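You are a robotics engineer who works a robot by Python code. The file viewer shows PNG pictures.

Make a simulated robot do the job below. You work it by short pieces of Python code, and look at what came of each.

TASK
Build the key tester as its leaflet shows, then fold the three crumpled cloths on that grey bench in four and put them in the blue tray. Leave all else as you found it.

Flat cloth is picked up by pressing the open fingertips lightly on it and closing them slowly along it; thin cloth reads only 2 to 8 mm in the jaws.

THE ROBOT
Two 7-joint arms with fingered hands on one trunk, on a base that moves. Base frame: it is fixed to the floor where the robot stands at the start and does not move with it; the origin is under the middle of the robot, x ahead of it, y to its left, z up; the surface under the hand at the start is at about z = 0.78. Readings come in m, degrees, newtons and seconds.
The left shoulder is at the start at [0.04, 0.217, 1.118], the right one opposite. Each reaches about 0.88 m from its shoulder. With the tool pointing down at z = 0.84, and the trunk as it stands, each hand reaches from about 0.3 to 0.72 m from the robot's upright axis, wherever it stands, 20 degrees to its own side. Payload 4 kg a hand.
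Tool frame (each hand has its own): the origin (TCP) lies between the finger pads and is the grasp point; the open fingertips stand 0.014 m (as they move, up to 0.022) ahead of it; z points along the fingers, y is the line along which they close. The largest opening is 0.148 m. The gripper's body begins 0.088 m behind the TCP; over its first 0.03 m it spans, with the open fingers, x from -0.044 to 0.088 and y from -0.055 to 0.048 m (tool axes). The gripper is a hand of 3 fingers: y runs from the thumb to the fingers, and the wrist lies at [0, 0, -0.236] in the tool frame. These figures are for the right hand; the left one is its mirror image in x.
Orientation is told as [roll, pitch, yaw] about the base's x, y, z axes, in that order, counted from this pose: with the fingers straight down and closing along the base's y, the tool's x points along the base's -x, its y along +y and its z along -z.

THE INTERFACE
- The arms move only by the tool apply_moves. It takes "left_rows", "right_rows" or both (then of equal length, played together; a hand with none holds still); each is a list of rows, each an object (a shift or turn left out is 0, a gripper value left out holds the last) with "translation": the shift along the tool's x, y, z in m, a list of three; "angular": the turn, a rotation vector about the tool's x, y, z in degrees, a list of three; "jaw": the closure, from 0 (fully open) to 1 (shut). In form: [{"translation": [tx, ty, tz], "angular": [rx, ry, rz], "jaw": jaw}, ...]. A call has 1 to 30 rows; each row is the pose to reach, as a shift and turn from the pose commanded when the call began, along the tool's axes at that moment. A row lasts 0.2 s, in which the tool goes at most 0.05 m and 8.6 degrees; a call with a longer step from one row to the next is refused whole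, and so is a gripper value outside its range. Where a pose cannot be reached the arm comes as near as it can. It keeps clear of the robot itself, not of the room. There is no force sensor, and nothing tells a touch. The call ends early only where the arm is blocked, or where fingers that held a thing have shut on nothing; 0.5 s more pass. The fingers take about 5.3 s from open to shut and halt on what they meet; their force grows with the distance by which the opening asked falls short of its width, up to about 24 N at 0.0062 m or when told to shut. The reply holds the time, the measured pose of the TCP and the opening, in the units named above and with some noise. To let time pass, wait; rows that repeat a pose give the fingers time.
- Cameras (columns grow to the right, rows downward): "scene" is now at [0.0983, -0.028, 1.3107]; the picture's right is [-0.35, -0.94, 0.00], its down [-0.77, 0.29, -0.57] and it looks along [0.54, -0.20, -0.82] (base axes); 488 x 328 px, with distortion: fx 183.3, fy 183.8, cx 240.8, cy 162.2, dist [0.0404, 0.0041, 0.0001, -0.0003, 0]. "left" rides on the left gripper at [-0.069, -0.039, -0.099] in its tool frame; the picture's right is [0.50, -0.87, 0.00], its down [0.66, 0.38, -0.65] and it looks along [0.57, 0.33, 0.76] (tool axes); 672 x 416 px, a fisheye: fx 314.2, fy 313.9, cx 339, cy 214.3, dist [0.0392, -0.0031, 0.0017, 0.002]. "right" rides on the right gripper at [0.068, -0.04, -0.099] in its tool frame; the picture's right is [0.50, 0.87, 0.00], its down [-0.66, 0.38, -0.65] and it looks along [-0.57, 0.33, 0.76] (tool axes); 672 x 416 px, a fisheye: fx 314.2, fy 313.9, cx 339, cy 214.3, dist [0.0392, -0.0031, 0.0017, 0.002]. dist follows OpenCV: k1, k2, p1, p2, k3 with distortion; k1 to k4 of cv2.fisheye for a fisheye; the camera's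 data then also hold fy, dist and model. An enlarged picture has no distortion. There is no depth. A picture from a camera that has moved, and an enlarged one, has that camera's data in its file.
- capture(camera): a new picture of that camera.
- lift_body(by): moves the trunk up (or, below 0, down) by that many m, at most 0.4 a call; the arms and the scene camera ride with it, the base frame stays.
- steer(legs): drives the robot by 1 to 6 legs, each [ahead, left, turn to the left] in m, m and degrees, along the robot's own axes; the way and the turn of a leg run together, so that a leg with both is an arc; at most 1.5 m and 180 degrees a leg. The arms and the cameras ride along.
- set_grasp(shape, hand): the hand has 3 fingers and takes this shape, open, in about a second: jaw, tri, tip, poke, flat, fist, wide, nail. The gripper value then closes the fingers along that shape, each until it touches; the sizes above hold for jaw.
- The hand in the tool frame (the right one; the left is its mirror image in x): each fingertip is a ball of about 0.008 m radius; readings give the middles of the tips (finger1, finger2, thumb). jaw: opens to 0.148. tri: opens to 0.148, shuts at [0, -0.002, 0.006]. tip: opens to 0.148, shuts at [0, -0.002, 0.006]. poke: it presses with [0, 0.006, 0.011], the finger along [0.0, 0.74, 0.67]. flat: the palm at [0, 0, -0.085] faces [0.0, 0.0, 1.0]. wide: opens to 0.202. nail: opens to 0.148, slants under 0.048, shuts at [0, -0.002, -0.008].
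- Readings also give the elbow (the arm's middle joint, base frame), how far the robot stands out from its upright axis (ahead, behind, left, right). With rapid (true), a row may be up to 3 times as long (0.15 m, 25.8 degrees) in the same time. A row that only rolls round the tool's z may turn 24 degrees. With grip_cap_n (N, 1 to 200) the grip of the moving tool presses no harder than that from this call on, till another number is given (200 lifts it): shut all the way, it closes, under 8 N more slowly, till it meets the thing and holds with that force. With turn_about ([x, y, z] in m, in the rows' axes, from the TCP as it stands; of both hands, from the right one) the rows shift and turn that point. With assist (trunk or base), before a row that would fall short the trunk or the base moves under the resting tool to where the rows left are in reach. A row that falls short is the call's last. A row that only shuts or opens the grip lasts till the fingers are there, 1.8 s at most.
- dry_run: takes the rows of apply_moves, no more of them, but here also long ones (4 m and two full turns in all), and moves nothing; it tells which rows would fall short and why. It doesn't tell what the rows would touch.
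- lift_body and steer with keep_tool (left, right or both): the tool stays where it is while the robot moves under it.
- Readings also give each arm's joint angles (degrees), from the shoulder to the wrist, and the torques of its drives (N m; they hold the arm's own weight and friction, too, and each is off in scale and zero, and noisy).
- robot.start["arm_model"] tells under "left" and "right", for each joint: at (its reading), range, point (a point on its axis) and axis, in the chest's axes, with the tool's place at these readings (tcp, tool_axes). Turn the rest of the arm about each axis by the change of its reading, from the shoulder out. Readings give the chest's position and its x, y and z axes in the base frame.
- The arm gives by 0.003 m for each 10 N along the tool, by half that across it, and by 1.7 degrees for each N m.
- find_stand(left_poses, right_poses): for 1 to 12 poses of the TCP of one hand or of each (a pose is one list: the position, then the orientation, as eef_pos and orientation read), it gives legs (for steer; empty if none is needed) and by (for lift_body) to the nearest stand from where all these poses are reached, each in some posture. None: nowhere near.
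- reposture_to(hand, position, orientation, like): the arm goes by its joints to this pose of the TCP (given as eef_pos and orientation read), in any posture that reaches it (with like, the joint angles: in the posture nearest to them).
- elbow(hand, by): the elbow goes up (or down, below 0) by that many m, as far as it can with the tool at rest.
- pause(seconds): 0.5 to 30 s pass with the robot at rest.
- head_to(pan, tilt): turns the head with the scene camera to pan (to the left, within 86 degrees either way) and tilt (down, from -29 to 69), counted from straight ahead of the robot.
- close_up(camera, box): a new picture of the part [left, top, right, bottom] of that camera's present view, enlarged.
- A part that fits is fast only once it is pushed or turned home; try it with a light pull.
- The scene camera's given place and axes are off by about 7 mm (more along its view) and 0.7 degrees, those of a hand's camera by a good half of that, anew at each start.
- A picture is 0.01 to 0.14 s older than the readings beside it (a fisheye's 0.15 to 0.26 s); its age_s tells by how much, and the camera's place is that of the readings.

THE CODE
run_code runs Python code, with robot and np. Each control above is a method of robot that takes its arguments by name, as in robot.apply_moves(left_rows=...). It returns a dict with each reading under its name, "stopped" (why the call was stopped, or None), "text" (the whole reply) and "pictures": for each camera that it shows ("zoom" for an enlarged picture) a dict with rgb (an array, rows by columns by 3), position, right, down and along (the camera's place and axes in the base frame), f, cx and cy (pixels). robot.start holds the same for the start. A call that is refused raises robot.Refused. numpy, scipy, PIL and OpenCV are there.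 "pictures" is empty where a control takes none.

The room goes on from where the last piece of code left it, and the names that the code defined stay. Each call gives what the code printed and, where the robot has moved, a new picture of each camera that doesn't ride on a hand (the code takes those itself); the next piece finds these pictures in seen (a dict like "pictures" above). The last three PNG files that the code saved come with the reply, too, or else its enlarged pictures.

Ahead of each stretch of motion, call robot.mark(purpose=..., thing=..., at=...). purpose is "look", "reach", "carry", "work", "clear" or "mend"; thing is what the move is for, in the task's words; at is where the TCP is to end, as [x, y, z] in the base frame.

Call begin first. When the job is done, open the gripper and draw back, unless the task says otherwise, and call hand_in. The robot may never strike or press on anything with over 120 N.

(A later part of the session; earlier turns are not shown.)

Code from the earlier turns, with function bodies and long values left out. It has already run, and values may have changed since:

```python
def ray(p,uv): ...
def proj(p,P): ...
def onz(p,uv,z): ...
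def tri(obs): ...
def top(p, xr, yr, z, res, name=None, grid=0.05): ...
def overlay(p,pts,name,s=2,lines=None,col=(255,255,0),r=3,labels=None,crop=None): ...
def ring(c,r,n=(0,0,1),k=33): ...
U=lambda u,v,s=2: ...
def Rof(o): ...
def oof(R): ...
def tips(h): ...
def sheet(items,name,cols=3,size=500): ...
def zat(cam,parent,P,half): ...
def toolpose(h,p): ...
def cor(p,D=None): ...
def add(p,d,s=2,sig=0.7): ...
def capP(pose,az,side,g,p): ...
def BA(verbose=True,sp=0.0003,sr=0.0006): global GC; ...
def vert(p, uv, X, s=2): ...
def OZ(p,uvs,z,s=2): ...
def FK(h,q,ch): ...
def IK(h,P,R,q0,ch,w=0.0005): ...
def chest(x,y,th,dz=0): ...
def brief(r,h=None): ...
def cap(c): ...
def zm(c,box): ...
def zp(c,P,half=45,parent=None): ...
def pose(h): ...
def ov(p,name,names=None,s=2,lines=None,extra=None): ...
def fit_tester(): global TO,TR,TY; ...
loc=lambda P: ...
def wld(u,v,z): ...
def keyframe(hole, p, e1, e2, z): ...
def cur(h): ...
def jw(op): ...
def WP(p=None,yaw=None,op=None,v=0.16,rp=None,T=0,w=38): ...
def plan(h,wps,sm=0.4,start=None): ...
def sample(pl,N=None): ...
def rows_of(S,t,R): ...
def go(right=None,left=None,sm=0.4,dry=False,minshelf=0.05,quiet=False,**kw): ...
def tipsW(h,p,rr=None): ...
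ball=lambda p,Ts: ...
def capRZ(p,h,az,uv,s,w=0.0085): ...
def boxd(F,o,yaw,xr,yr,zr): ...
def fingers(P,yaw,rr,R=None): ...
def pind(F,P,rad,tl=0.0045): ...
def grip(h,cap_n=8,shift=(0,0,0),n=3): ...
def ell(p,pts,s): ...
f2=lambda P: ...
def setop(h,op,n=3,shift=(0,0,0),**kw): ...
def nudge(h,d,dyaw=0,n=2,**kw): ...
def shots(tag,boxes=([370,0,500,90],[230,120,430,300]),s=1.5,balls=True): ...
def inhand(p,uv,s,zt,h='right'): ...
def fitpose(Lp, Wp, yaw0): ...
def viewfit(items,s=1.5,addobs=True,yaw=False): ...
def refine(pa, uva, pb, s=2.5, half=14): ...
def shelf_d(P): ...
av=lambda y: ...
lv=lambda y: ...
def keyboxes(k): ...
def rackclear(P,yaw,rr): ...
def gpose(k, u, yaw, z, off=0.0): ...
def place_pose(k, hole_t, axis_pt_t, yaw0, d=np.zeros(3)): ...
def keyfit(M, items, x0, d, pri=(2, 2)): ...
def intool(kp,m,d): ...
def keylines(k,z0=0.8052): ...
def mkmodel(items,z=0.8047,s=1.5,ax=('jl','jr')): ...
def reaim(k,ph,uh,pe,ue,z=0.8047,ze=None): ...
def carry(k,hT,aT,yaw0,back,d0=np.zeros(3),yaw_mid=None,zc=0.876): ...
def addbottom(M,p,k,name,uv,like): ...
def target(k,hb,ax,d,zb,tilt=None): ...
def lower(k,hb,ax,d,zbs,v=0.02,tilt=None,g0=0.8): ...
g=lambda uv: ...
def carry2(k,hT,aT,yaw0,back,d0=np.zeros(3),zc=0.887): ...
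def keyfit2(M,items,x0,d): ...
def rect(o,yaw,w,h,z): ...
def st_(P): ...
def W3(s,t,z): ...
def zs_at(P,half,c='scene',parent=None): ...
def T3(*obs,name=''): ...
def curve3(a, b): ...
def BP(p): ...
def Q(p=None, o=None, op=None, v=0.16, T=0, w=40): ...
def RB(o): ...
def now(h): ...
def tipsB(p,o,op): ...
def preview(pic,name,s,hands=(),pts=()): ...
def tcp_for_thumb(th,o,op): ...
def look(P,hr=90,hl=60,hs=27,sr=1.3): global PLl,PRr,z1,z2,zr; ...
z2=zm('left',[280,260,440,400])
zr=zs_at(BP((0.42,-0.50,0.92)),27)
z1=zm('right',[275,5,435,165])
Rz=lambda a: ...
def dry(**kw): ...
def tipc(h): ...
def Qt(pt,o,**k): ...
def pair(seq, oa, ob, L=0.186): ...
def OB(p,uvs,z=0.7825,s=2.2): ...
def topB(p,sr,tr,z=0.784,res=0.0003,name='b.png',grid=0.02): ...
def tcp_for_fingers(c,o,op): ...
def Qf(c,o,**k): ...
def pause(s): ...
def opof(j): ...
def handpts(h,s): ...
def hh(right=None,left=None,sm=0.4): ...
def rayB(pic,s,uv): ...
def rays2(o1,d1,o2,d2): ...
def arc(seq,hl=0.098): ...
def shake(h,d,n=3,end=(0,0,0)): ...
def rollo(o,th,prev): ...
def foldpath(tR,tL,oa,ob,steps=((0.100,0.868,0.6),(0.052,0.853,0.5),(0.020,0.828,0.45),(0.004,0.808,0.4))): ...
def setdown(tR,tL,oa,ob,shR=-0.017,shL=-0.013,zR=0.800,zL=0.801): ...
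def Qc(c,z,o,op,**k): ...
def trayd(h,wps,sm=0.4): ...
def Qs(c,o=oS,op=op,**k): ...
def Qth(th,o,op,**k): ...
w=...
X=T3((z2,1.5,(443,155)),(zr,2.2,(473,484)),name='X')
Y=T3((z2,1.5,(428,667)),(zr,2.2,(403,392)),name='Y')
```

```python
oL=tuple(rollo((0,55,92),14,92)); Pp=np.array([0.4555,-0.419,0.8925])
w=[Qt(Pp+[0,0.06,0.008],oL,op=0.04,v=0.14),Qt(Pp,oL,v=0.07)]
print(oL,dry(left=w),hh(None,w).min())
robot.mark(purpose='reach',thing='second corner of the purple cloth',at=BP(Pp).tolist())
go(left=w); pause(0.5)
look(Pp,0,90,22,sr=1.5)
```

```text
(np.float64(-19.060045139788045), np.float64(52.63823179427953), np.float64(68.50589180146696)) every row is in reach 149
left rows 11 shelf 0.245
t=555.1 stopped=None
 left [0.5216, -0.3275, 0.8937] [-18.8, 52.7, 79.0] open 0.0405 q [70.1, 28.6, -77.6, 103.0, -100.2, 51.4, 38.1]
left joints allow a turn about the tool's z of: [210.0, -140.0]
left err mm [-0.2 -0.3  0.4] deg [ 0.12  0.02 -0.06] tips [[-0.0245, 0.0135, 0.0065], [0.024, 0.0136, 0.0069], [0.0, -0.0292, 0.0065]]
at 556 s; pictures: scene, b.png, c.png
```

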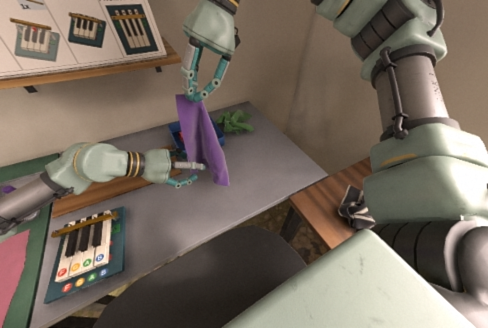

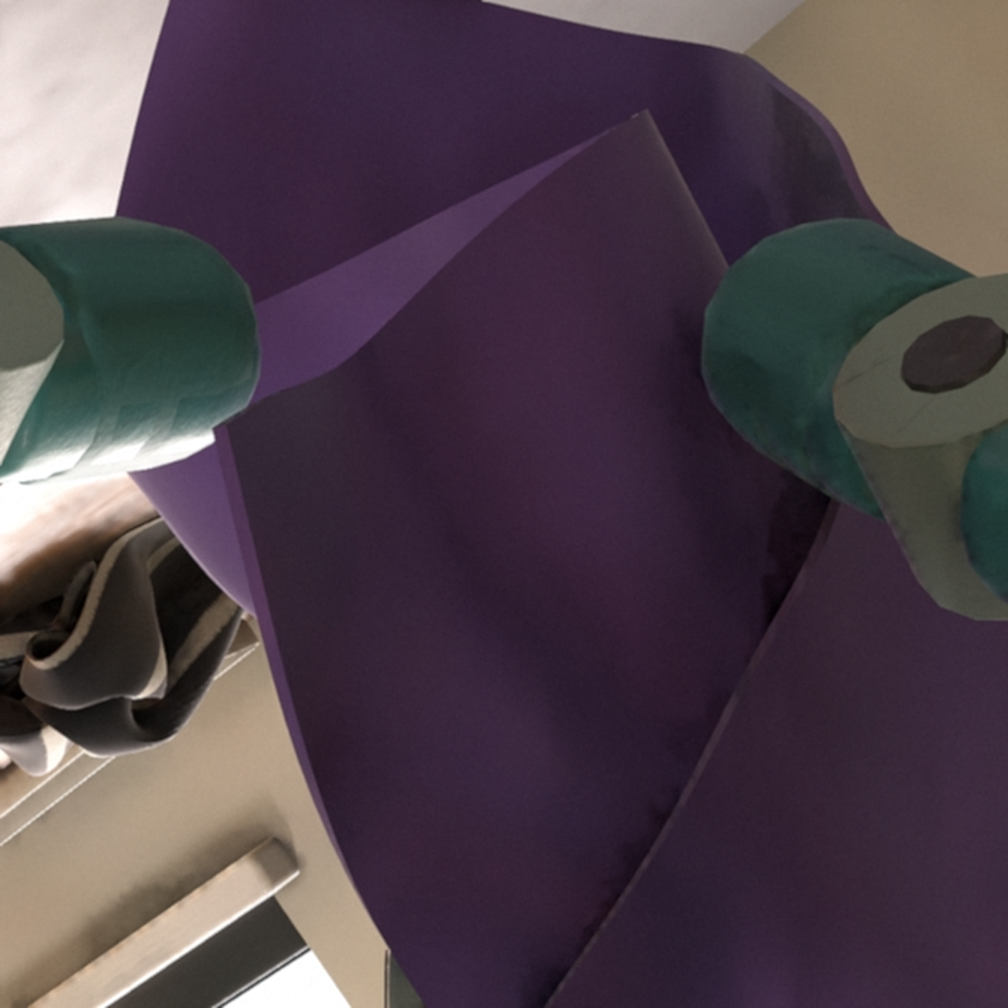

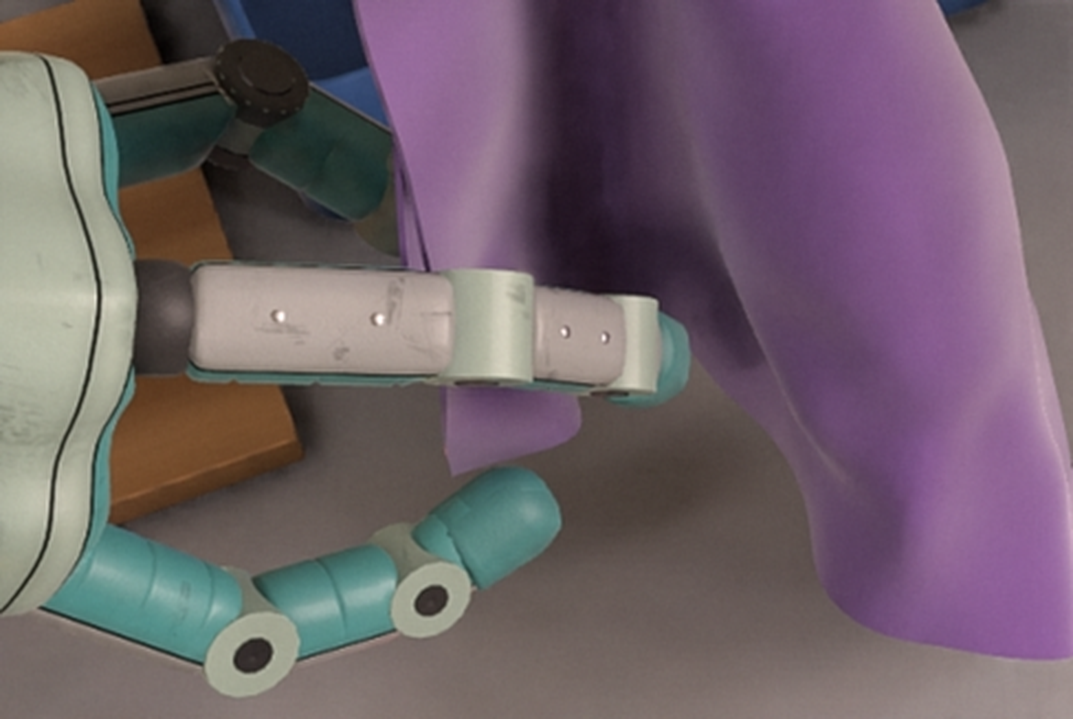

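```python
X=T3((z2,1.5,(222,425)),(zr,2.2,(452,475)),name='X'); c=tipc('left'); print(c, c-X)
curve3((zr,2.2,[(446,420),(445,390)]),(z2,1.5,[(222,425),(262,610),(330,830),(420,1000)]))
Pp=X+[-0.003,-0.018,0.014]
print(Pp)
go(left=[Qt(Pp,oL,T=0.3,op=0.034),Qt(Pp,oL,op=0.0,T=1.3),Q(T=0.3)],grip_cap_n=14); pause(0.5)
look(Pp,0,110,22,sr=1.3)
```

```text
X [ 0.4502 -0.3984  0.8771] err mm [0.4 0.4]
[ 0.455  -0.4189  0.8926] [ 0.0048 -0.0204  0.0154]
(446, 420) [[0.439, -0.399, 0.905]]
(445, 390) [[0.436, -0.4, 0.915]]
[ 0.4472 -0.4164  0.8911]
left rows 12 shelf 0.248
t=559.6 stopped=None
 left [0.5128, -0.3256, 0.8924] [-18.8, 52.7, 79.5] open 0.0111 q [69.7, 29.6, -77.9, 105.5, -102.2, 50.7, 40.9]
left joints allow a turn about the tool's z of: [210.0, -170.0]
left err mm [-0.   0.5  0.6] deg [0.17 0.02 0.45] tips [[-0.0056, 0.0053, 0.0023], [0.0053, 0.0041, 0.0016], [0.0, -0.0104, 0.0037]]
at 560 s; pictures: scene, b.png, c.png
```

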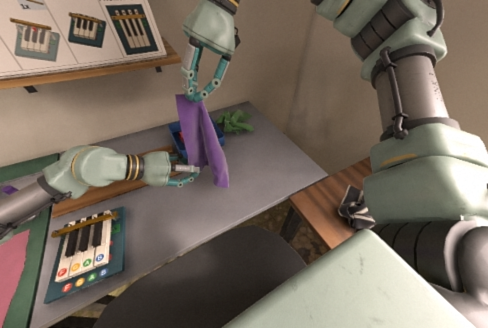

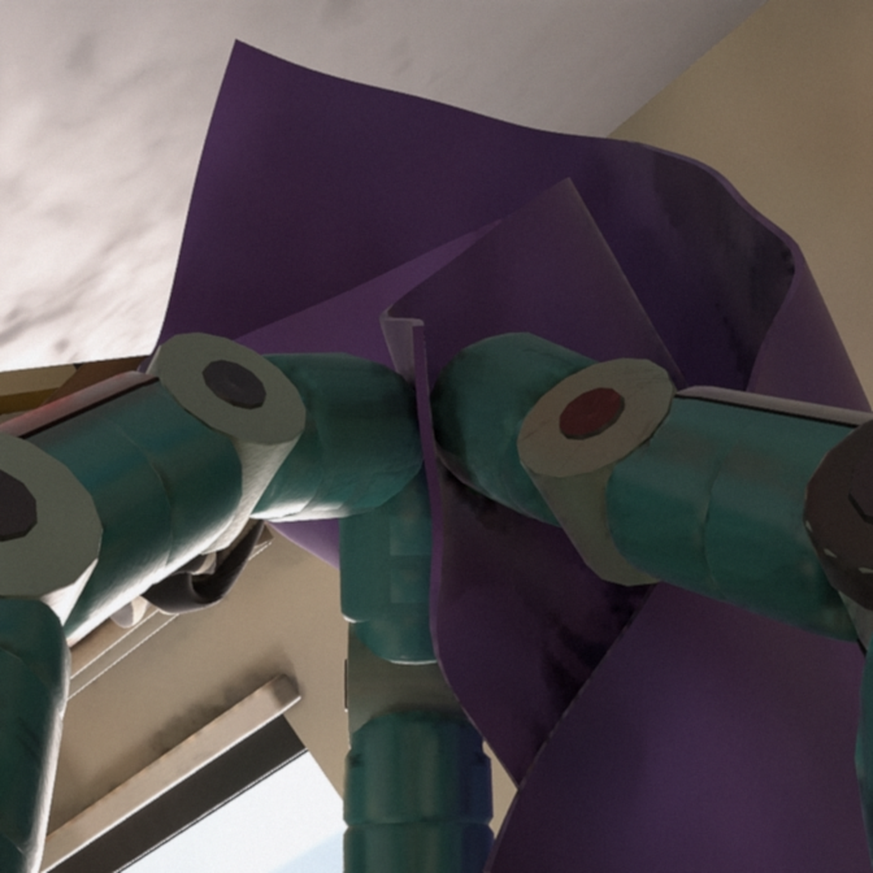

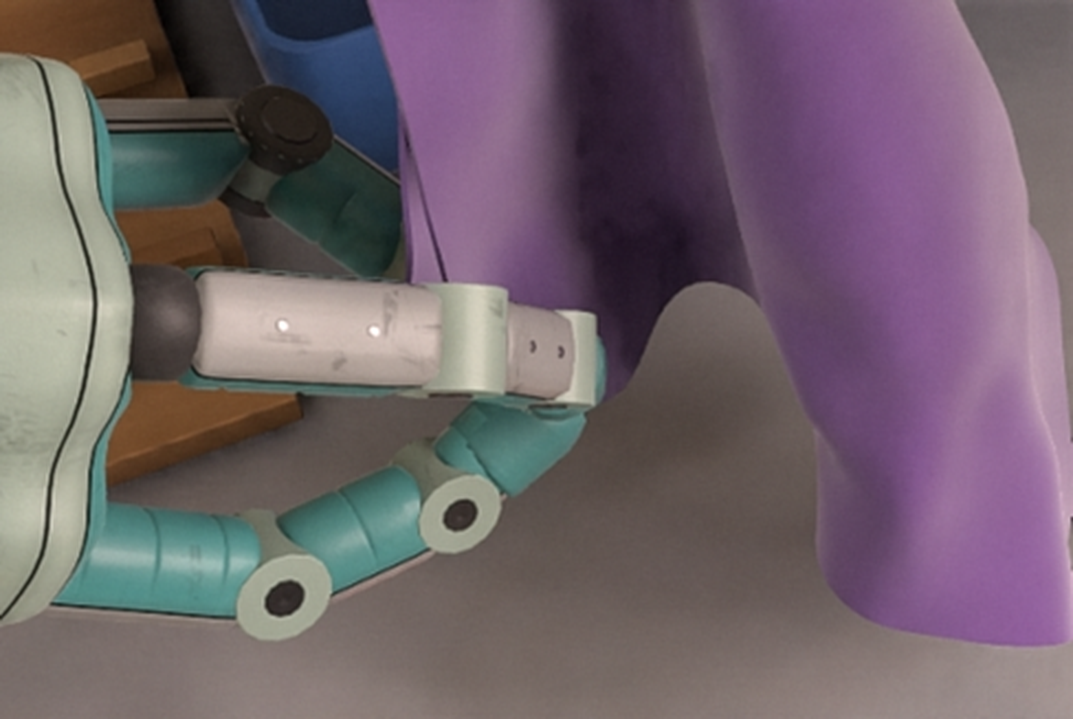

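```python
kw=arc([(-58,(0.445,-0.44,1.03),(0,-38,90),(-8,38,84),0.7),(-28,(0.43,-0.44,1.05),(0,-48,88),(0,18,92),0.8),(4,(0.40,-0.44,1.05),(0,-54,86),(0,0,94),0.9)],0.111)
print(dry(**kw),hh(**kw).min())
robot.mark(purpose='work',thing='purple cloth, spread between the hands',at=BP((0.40,-0.33,1.058)).tolist())
go(**kw); pause(1.2)
look((0.40,-0.44,0.96),'full','full',72)
```

```text
every row is in reach 146
left rows 14 shelf 0.255
right rows 14 shelf 0.246
t=564.7 stopped=None
 left [0.4514, -0.2517, 1.0597] [0.3, 0.2, 104.2] open 0.0111 q [117.8, 14.7, -93.5, 98.2, -97.9, 109.0, 51.1]
 right [0.492, -0.4703, 1.0442] [0.3, -53.8, 96.4] open 0.0000 q [86.8, 71.7, -72.8, 111.2, -68.4, 78.2, 17.9]
left joints allow a turn about the tool's z of: [220.0, -120.0]
right joints allow a turn about the tool's z of: [160.0, -190.0]
left err mm [ 0.5 -0.4 -0.6] deg [ 0.19  0.17 -0.24] tips [[-0.0056, 0.0053, 0.0023], [0.0053, 0.0041, 0.0016], [0.0, -0.0104, 0.0037]]
right err mm [-0.3  0.7  0.2] deg [0.1  0.17 0.06] tips [[0.0023, 0.006, 0.0072], [-0.0067, 0.0004, 0.0083], [-0.0008, -0.0071, 0.0082]]
at 566 s; pictures: scene, a.png, b.png, c.png
```

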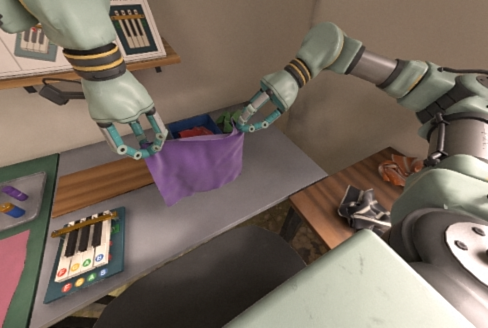

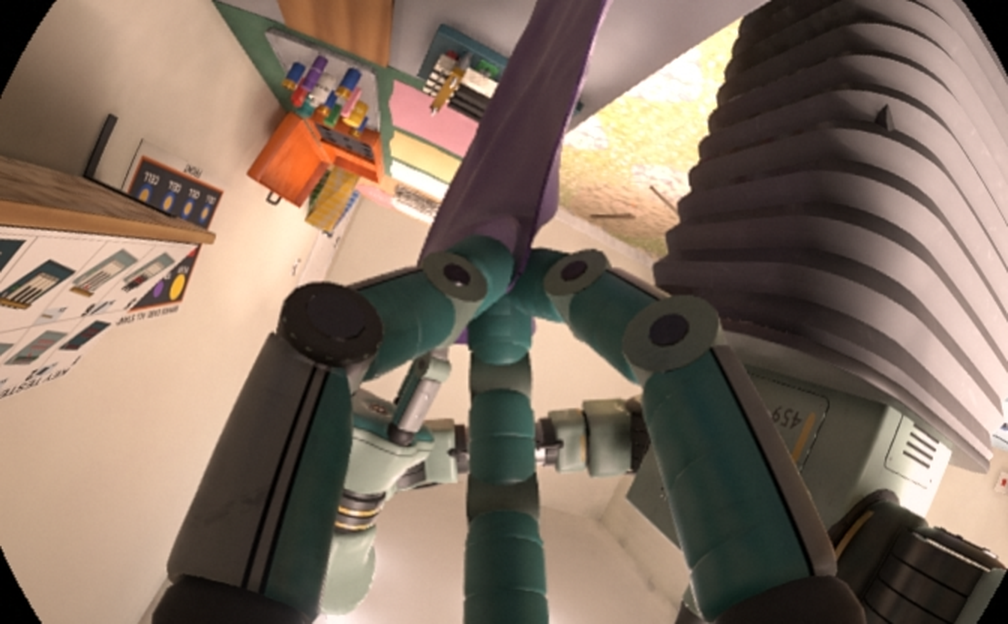

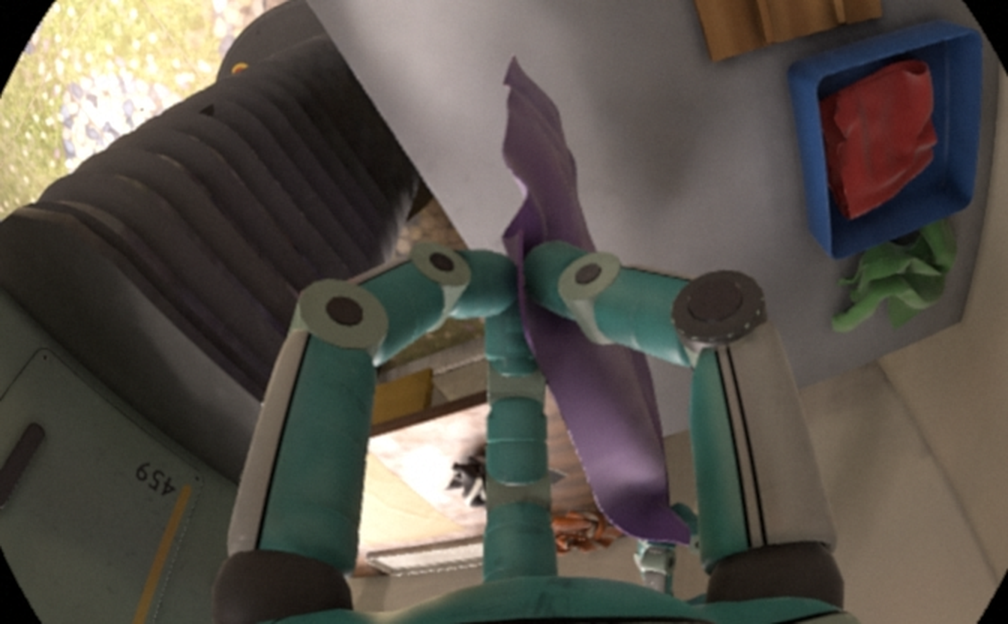

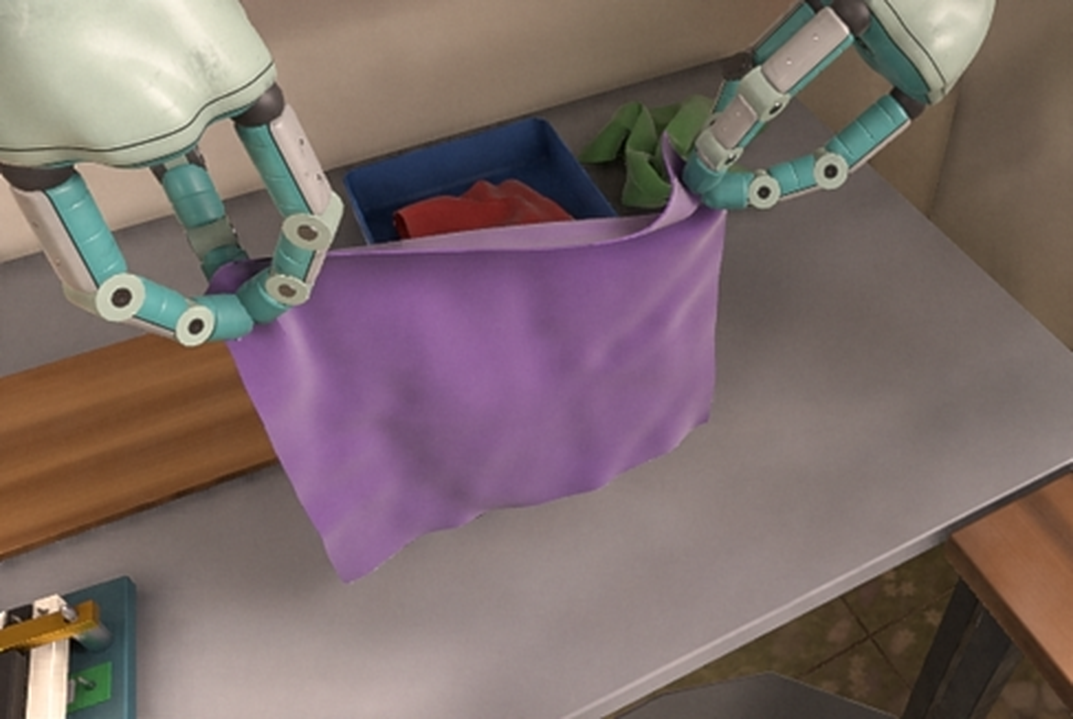

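```python
def pair2(seq,L):
    wr=[];wl=[]
    for (sr_,zr_),(sl_,zl_),tm,oa,ob,T in seq:
        h=np.sqrt(L*L-(zr_-zl_)**2-(sr_-sl_)**2)/2
        wr.append(Qt((sr_,tm-h,zr_),oa,T=T,v=0.22)); wl.append(Qt((sl_,tm+h,zl_),ob,T=T,v=0.22))
    return dict(right=wr,left=wl)
ob=(0,0,94)
kw=pair2([((0.335,1.014),(0.335,1.03),-0.44,(0,-50,86),ob,0.8),((0.333,0.984),(0.333,1.0),-0.44,(0,-48,86),ob,0.5),((0.395,0.951),(0.40,0.965),-0.44,(0,-46,86),ob,0.7),((0.551,0.862),(0.567,0.868),-0.44,(0,-42,86),ob,1.6)],0.222)
print(dry(**kw),hh(**kw).min(),trayd('right',kw['right']).min())
robot.mark(purpose='work',thing='purple cloth, laid out for the first fold',at=BP((0.551,-0.55,0.862)).tolist())
go(**kw); pause(0.7)
look((0.47,-0.44,0.80),0,'full',50); topB(zr,(0.30,0.62),(-0.62,-0.26),0.783,0.0004,'a.png')
```

```text
every row is in reach 151 53
left rows 20 shelf 0.118
right rows 20 shelf 0.258
t=570.6 stopped=None
 left [0.6155, -0.2209, 0.8705] [0.0, -0.1, 104.6] open 0.0111 q [96.9, 4.1, -106.3, 60.9, -105.1, 95.3, 29.8]
 right [0.6409, -0.4432, 0.865] [-0.1, -42.2, 96.4] open 0.0000 q [78.6, 48.7, -83.8, 75.6, -80.2, 78.2, -1.1]
left joints allow a turn about the tool's z of: [200.0, -150.0]
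right joints allow a turn about the tool's z of: [180.0, -170.0]
left err mm [ 0.5  0.4 -0.2] deg [-0.16 -0.15  0.14] tips [[-0.0056, 0.0053, 0.0023], [0.0053, 0.0041, 0.0016], [0.0, -0.0104, 0.0037]]
right err mm [ 0.5 -0.1  0.7] deg [-0.3  -0.18  0.04] tips [[0.0023, 0.006, 0.0072], [-0.0067, 0.0004, 0.0083], [-0.0008, -0.0071, 0.0082]]
at 571 s; pictures: scene, b.png, c.png, a.png
```

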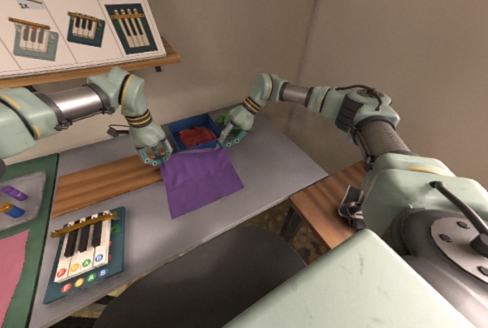

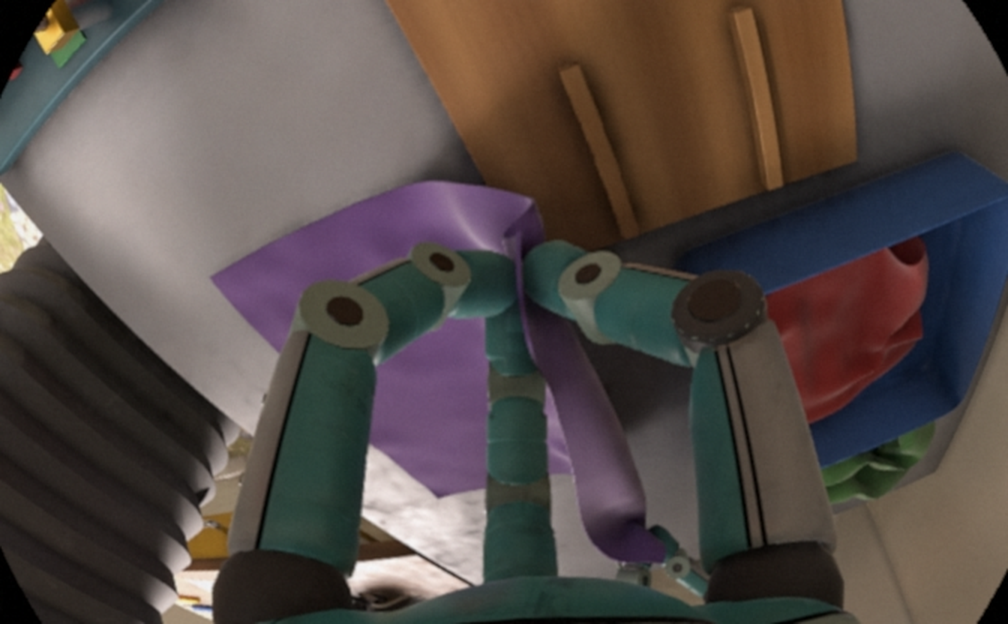

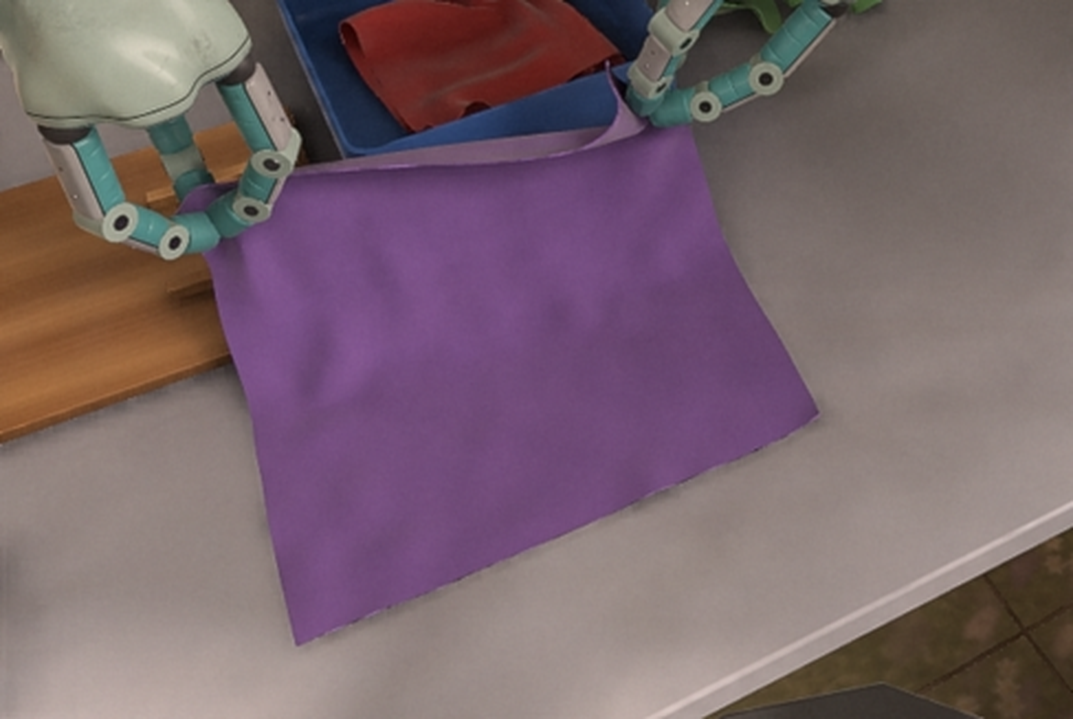

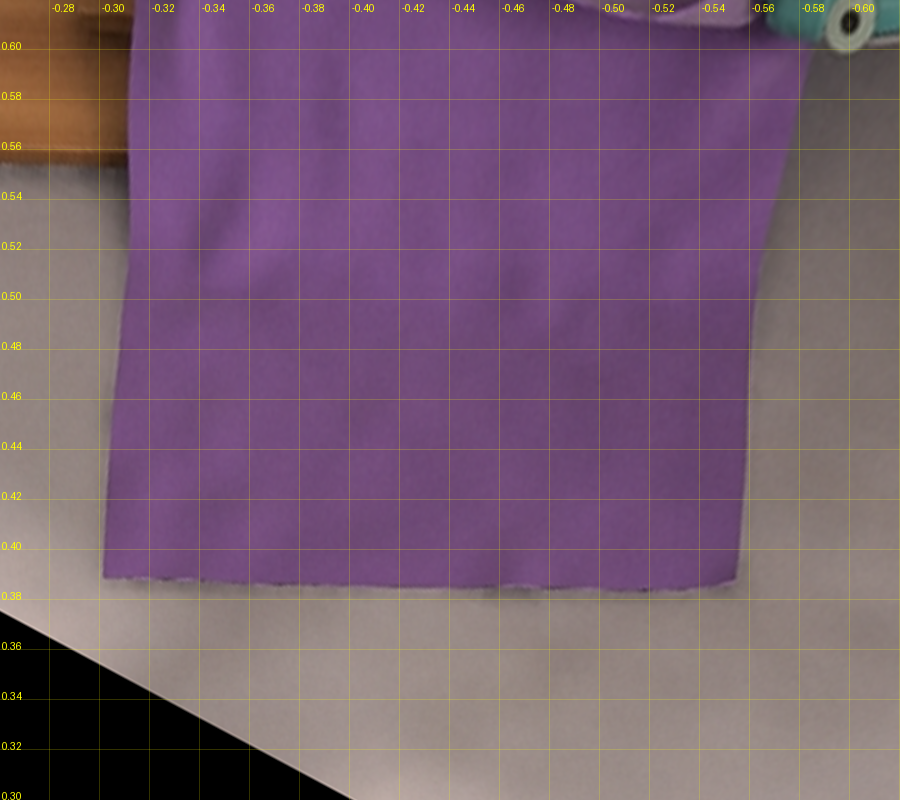

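```python
def foldpath2(tR,tL,oa,ob,az,kR=1,kL=1,steps=((0.100,0.868,0.6),(0.052,0.853,0.5),(0.020,0.828,0.45),(0.004,0.809,0.4))):
    n=av(az)[:2]; zz=lambda z,k:0.803+(z-0.803)*k
    return dict(right=[Qt(np.r_[np.array(tR)+d*kR*n,zz(z,kR)],oa,T=T) for d,z,T in steps],left=[Qt(np.r_[np.array(tL)+d*kL*n,zz(z,kL)],ob,T=T) for d,z,T in steps])
print(OB(zr,[(297,645),(819,415)],0.7825))
tR=(0.4235,-0.547); tL=(0.4085,-0.3235); oa,ob=(0,-34,86),(0,0,90)
kw=foldpath2(tR,tL,oa,ob,-2.5,0.85,1); print(dry(**kw))
robot.mark(purpose='work',thing='purple cloth, first fold',at=BP(np.r_[tR,0.80]).tolist())
go(**kw); pause(0.6)
look((0.45,-0.43,0.79),'full','full',45)
```

```text
[[ 0.3897 -0.3015  0.7825]
 [ 0.3876 -0.5534  0.7825]]
every row is in reach
left rows 12 shelf 0.123
right rows 12 shelf 0.259
t=574.2 stopped=None
 left [0.4619, -0.2434, 0.8125] [0.0, 0.1, 100.6] open 0.0111 q [93.0, 14.5, -106.3, 104.1, -117.1, 88.1, 63.5]
 right [0.5178, -0.4625, 0.8101] [0.1, -33.9, 96.3] open 0.0000 q [73.5, 61.7, -88.2, 108.0, -94.2, 64.7, 24.1]
left joints allow a turn about the tool's z of: [240.0, -140.0]
right joints allow a turn about the tool's z of: [150.0, -190.0]
left err mm [-0.2  0.2  0.7] deg [-0.11  0.05  0.11] tips [[-0.0056, 0.0053, 0.0023], [0.0053, 0.0041, 0.0016], [0.0, -0.0104, 0.0037]]
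right err mm [ 0.1 -0.5 -0.7] deg [-0.04  0.01 -0.11] tips [[0.0023, 0.006, 0.0072], [-0.0067, 0.0004, 0.0083], [-0.0008, -0.0071, 0.0082]]
at 575 s; pictures: scene, a.png, b.png, c.png
```

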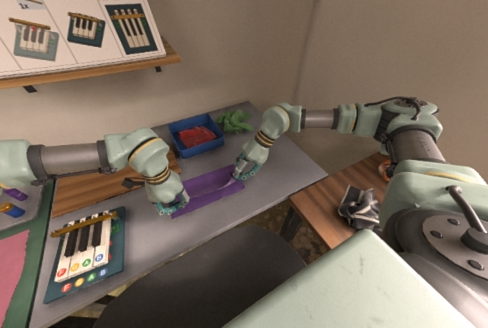

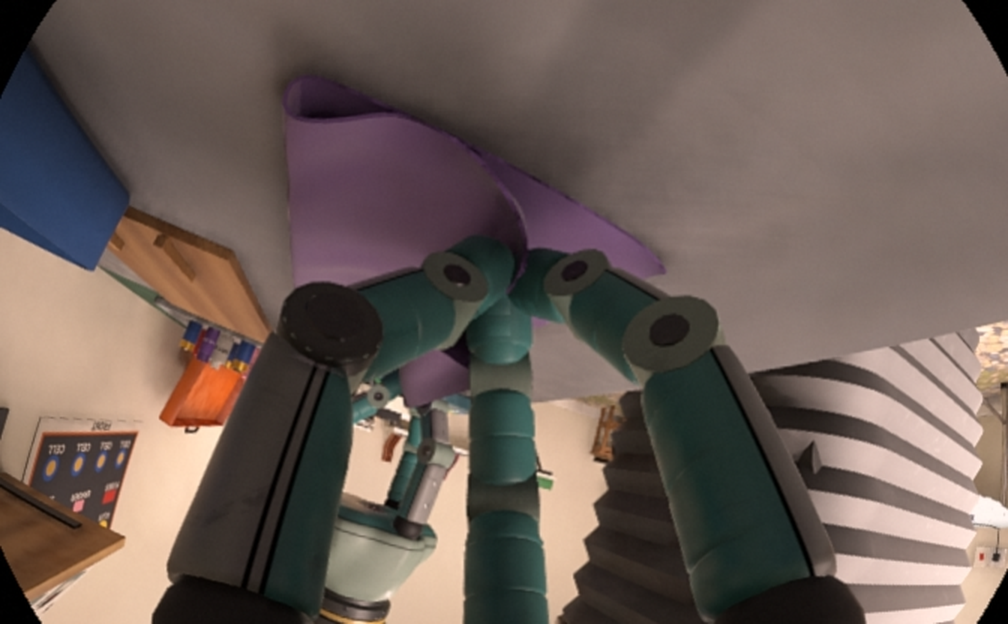

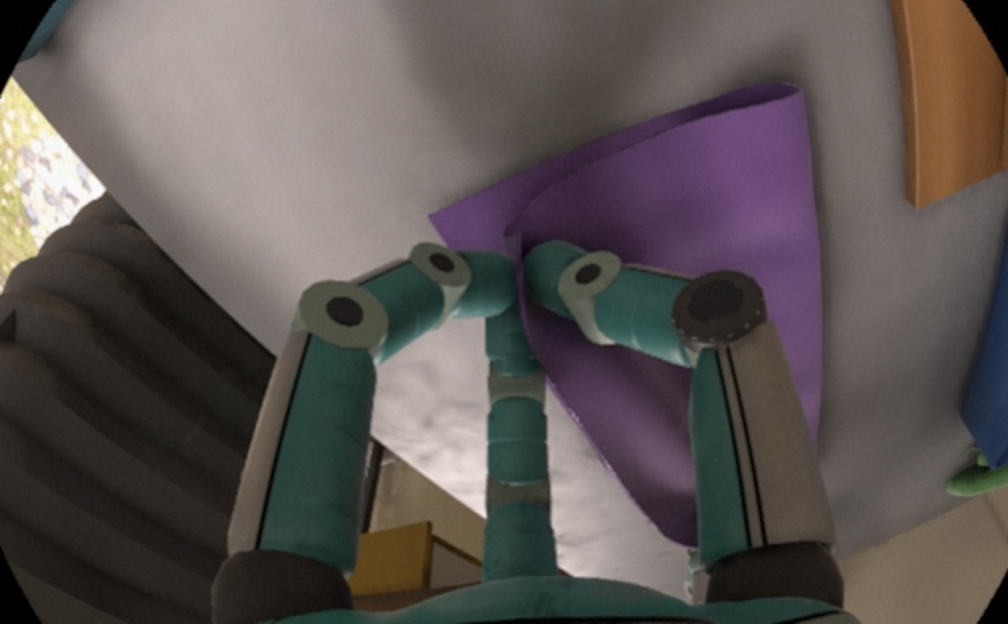

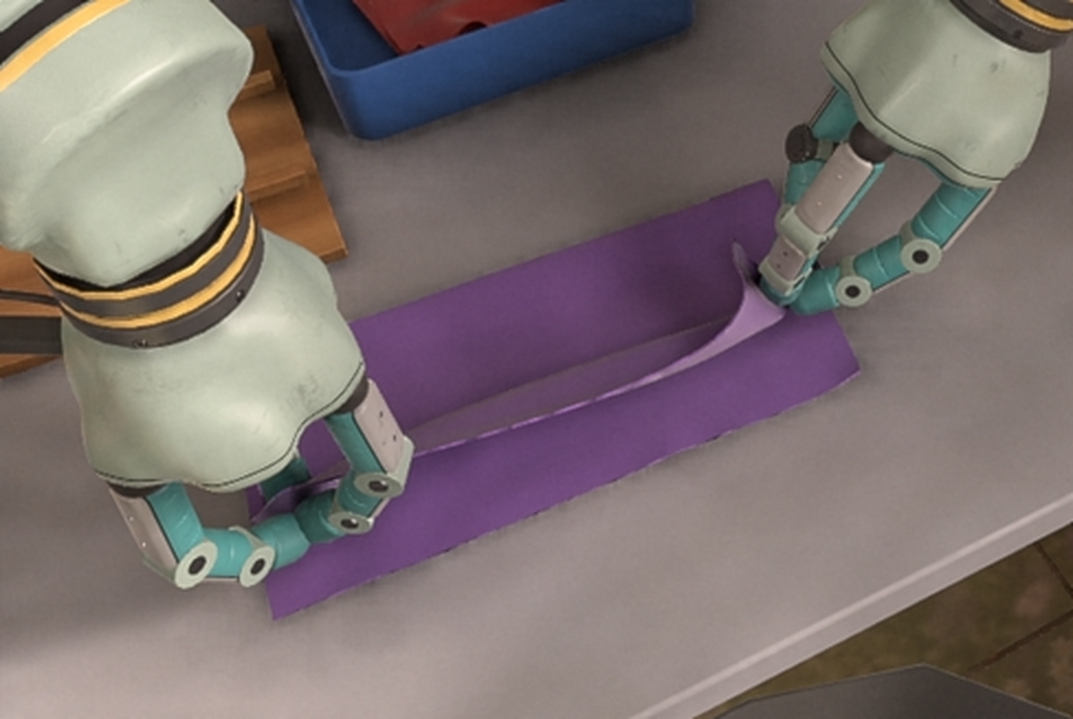

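```python
print(OB(zr,[(274,617),(859,371)],0.7825)); print(OB(zr,[(352,322),(560,250),(770,182)],0.789))
print(OB(z1,[(284,100)],0.787,1.5),OB(z2,[(803,92)],0.787,1.5))
T3((z1,1.5,(408,405)),(zr,2.2,(737,243)),name='P1')
print(tipc('right'),tipc('left'))
```

```text
[[ 0.3912 -0.3018  0.7825]
 [ 0.384  -0.5544  0.7825]]
[[ 0.5084 -0.3677  0.789 ]
 [ 0.5033 -0.4634  0.789 ]
 [ 0.4949 -0.5672  0.789 ]]
[[ 0.4983 -0.5586  0.787 ]] [[ 0.512  -0.3149  0.787 ]]
P1 [ 0.4345 -0.521   0.8395] err mm [3.2 3.2]
[ 0.4267 -0.5478  0.8075] [ 0.4122 -0.3236  0.8097]
at 575 s; pictures: none, as the robot has not moved
```

```python
wr=[Qt((0.428,-0.549,0.802),oa,T=0.4),Qt((0.412,-0.549,0.809),oa,op=0.04,T=1.4),Qt((0.392,-0.546,0.820),oa,T=0.5),Qt((0.385,-0.53,0.88),(-8,-20,87),op=0.055,T=0.7)]
wl=[Qt((0.411,-0.3228,0.800),ob,T=0.4),Qt((0.394,-0.3225,0.801),ob,op=0.04,T=1.4),Qt((0.382,-0.322,0.82),ob,T=0.5),Qt((0.39,-0.295,0.885),(0,15,92),op=0.044,T=0.7)]
print(dry(right=wr,left=wl))
robot.mark(purpose='clear',thing='purple cloth, folded once',at=BP((0.385,-0.53,0.88)).tolist())
go(right=wr,left=wl); pause(0.7)
look((0.45,-0.43,0.79),'full','full',45)
```

```text
every row is in reach
left rows 18 shelf 0.278
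right rows 18 shelf 0.334
t=579.0 stopped=None
 left [0.4348, -0.2177, 0.888] [0.3, 15.2, 102.3] open 0.0437 q [94.4, 31.1, -95.5, 118.4, -111.7, 83.1, 64.6]
 right [0.4729, -0.4513, 0.8834] [-7.7, -19.9, 97.5] open 0.0539 q [88.6, 60.8, -90.7, 130.2, -116.5, 80.0, 51.6]
left joints allow a turn about the tool's z of: [240.0, -140.0]
right joints allow a turn about the tool's z of: [160.0, -230.0]
left err mm [0.1 1.1 0.6] deg [ 0.2   0.15 -0.23] tips [[-0.0249, 0.0144, 0.006], [0.0258, 0.0156, 0.0064], [0.0009, -0.0292, 0.0062]]
right err mm [0.1 0.8 0.5] deg [0.13 0.04 0.03] tips [[0.0305, 0.0189, 0.0049], [-0.0301, 0.0182, 0.0059], [-0.0003, -0.0353, 0.0061]]
at 580 s; pictures: scene, a.png, b.png, c.png
```

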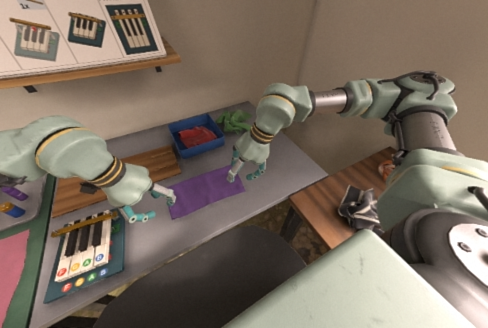

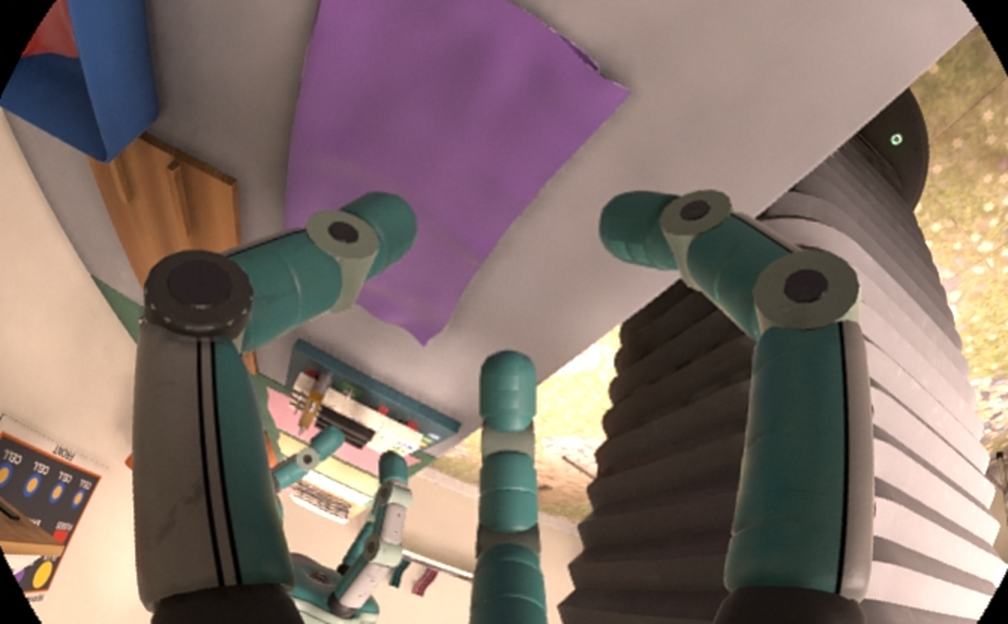

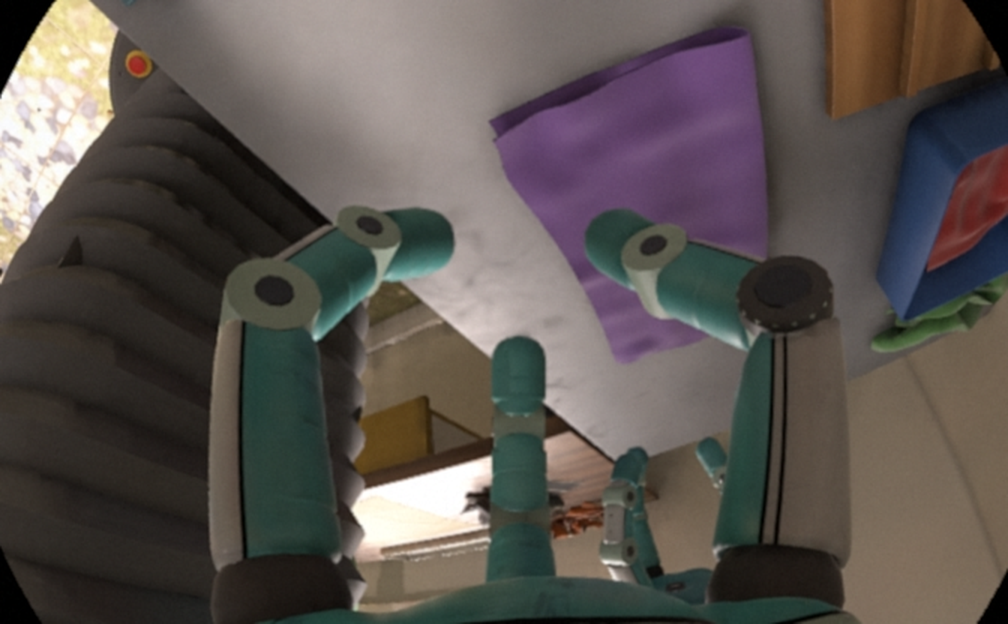

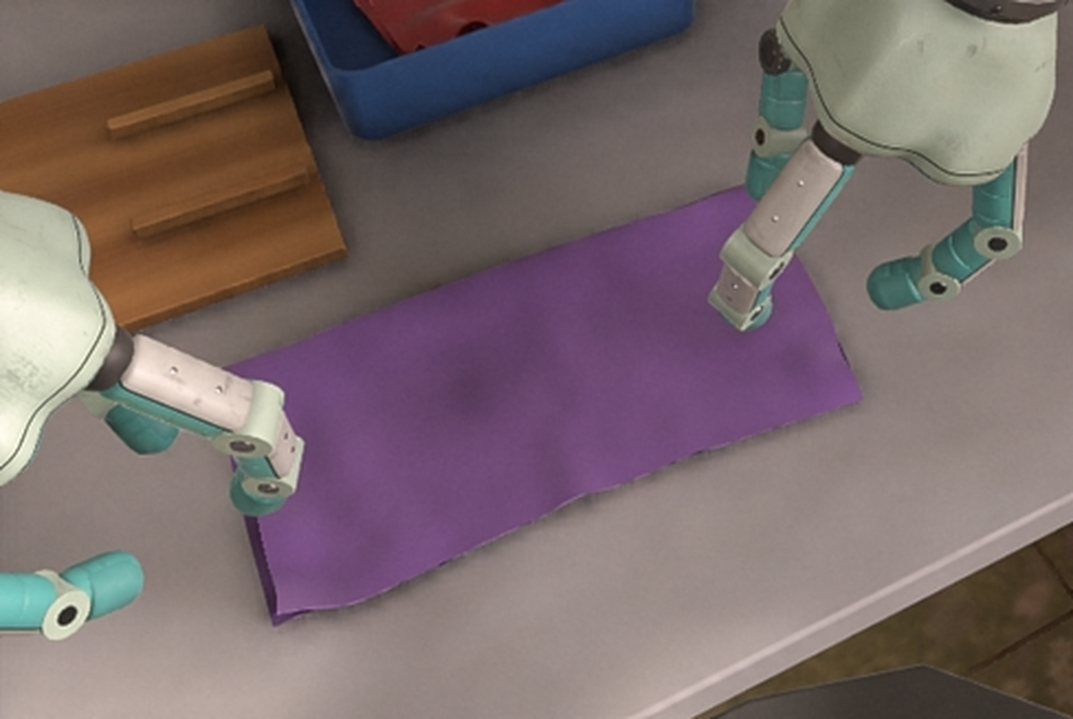

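```python
topB(zr,(0.34,0.55),(-0.59,-0.27),0.785,0.0003,'a.png')
print('left cam',OB(z2,[(489,122)],0.783,1.5),OB(z2,[(494,140)],0.787,1.5),OB(z2,[(748,33)],0.788,1.5))
print('right cam',OB(z1,[(629,91)],0.785,1.5),OB(z1,[(598,66)],0.783,1.5))
```

```text
left cam [[ 0.3885 -0.2993  0.783 ]] [[ 0.3867 -0.3064  0.787 ]] [[ 0.5092 -0.3084  0.788 ]]
right cam [[ 0.3724 -0.5507  0.785 ]] [[ 0.3872 -0.552   0.783 ]]
at 580 s; pictures: a.png
```

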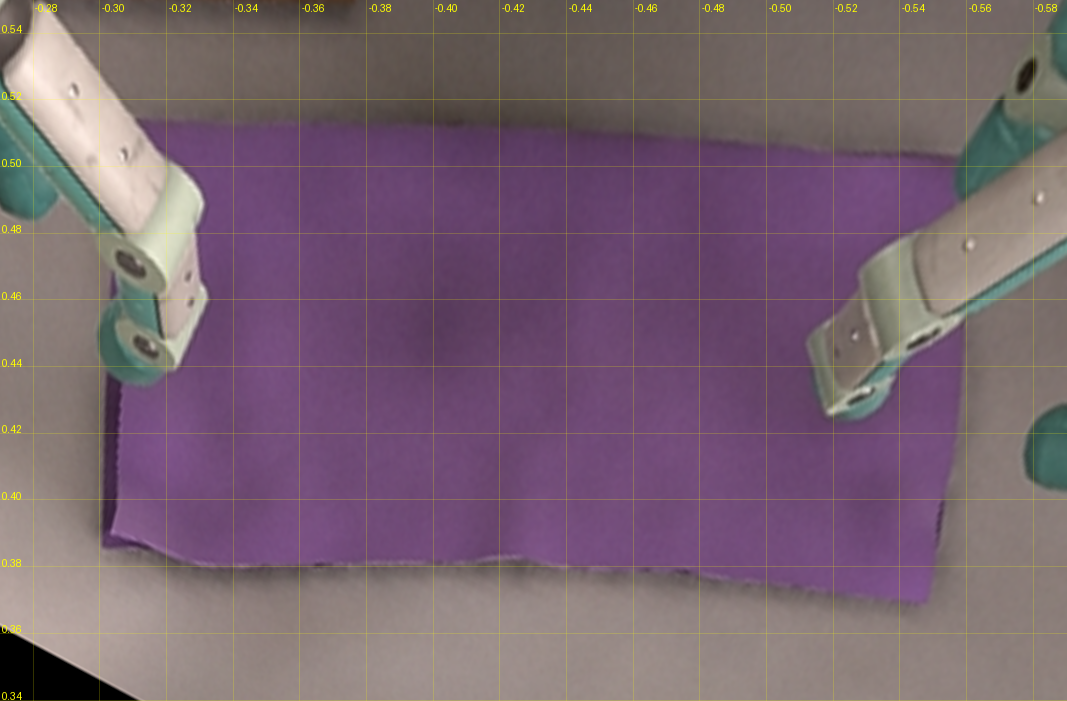

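```python
cc=np.array([0.442,-0.4255]); y0=87.5
oo=lambda ph:(-22,0,y0+ph)
wr=[Qc(cc+[-0.005,-0.015],0.835,oo(13),0.064,v=0.13),Qc(cc,0.80,oo(13),0.064,v=0.08),Qc(cc,0.7875,oo(13),0.064,v=0.03),Qc(cc,0.786,oo(17),0.046,T=0.8),Qc(cc,0.785,oo(24),0.030,T=0.7)]
wl=[Qt((0.43,-0.25,0.925),(0,45,95),v=0.12)]
print(dry(right=wr+[Qc(cc,0.783,oo(32),0.0,T=1.2),Qf(np.r_[cc,0.94],oo(32))],left=wl),hh(wr,wl).min())
```

```text
every row is in reach 100
at 580 s; pictures: scene
```

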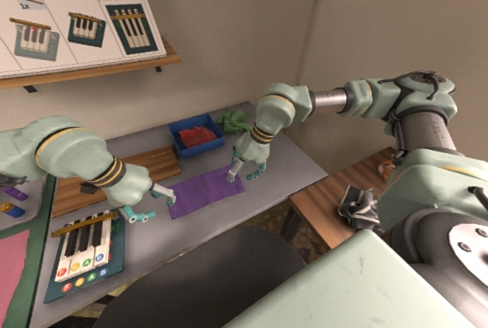

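```python
robot.mark(purpose='work',thing='purple cloth, second fold by its centre line',at=BP(np.r_[cc,0.79]).tolist())
go(right=wr,left=wl,grip_cap_n=14); pause(0.5)
def tipsW(h): p,o=now(h); return np.array([p+RB(o)@np.array(x) for x in LR[h+'_fingertips']])
print(tipsW('right'))
look((0.445,-0.428,0.79),'full',70,36,sr=1.5)
```

```text
left rows 19 shelf 0.27
right rows 19 shelf 0.319
t=585.0 stopped=None
 left [0.4652, -0.1657, 0.9264] [0.0, 44.7, 105.6] open 0.0437 q [80.3, 52.0, -81.1, 115.8, -92.4, 61.6, 45.5]
 right [0.5185, -0.3335, 0.7962] [-22.2, 0.0, 121.9] open 0.0210 q [86.7, 32.4, -106.6, 120.9, -148.0, 81.8, 52.6]
left joints allow a turn about the tool's z of: [210.0, -120.0]
right joints allow a turn about the tool's z of: [140.0, -260.0]
left err mm [-0.2  0.4 -0. ] deg [-0.14 -0.28  0.08] tips [[-0.0249, 0.0144, 0.006], [0.0258, 0.0156, 0.0064], [0.0009, -0.0292, 0.0062]]
right err mm [ 0.3 -0.   1.7] deg [-0.32  0.05 -0.04] tips [[0.0117, 0.0059, 0.0041], [-0.0124, 0.0062, 0.0047], [0.0, -0.0197, 0.006]]
[[ 0.4505 -0.4352  0.7904]
 [ 0.4416 -0.4128  0.7897]
 [ 0.4689 -0.4154  0.7983]]
at 586 s; pictures: scene, a.png, b.png, c.png
```

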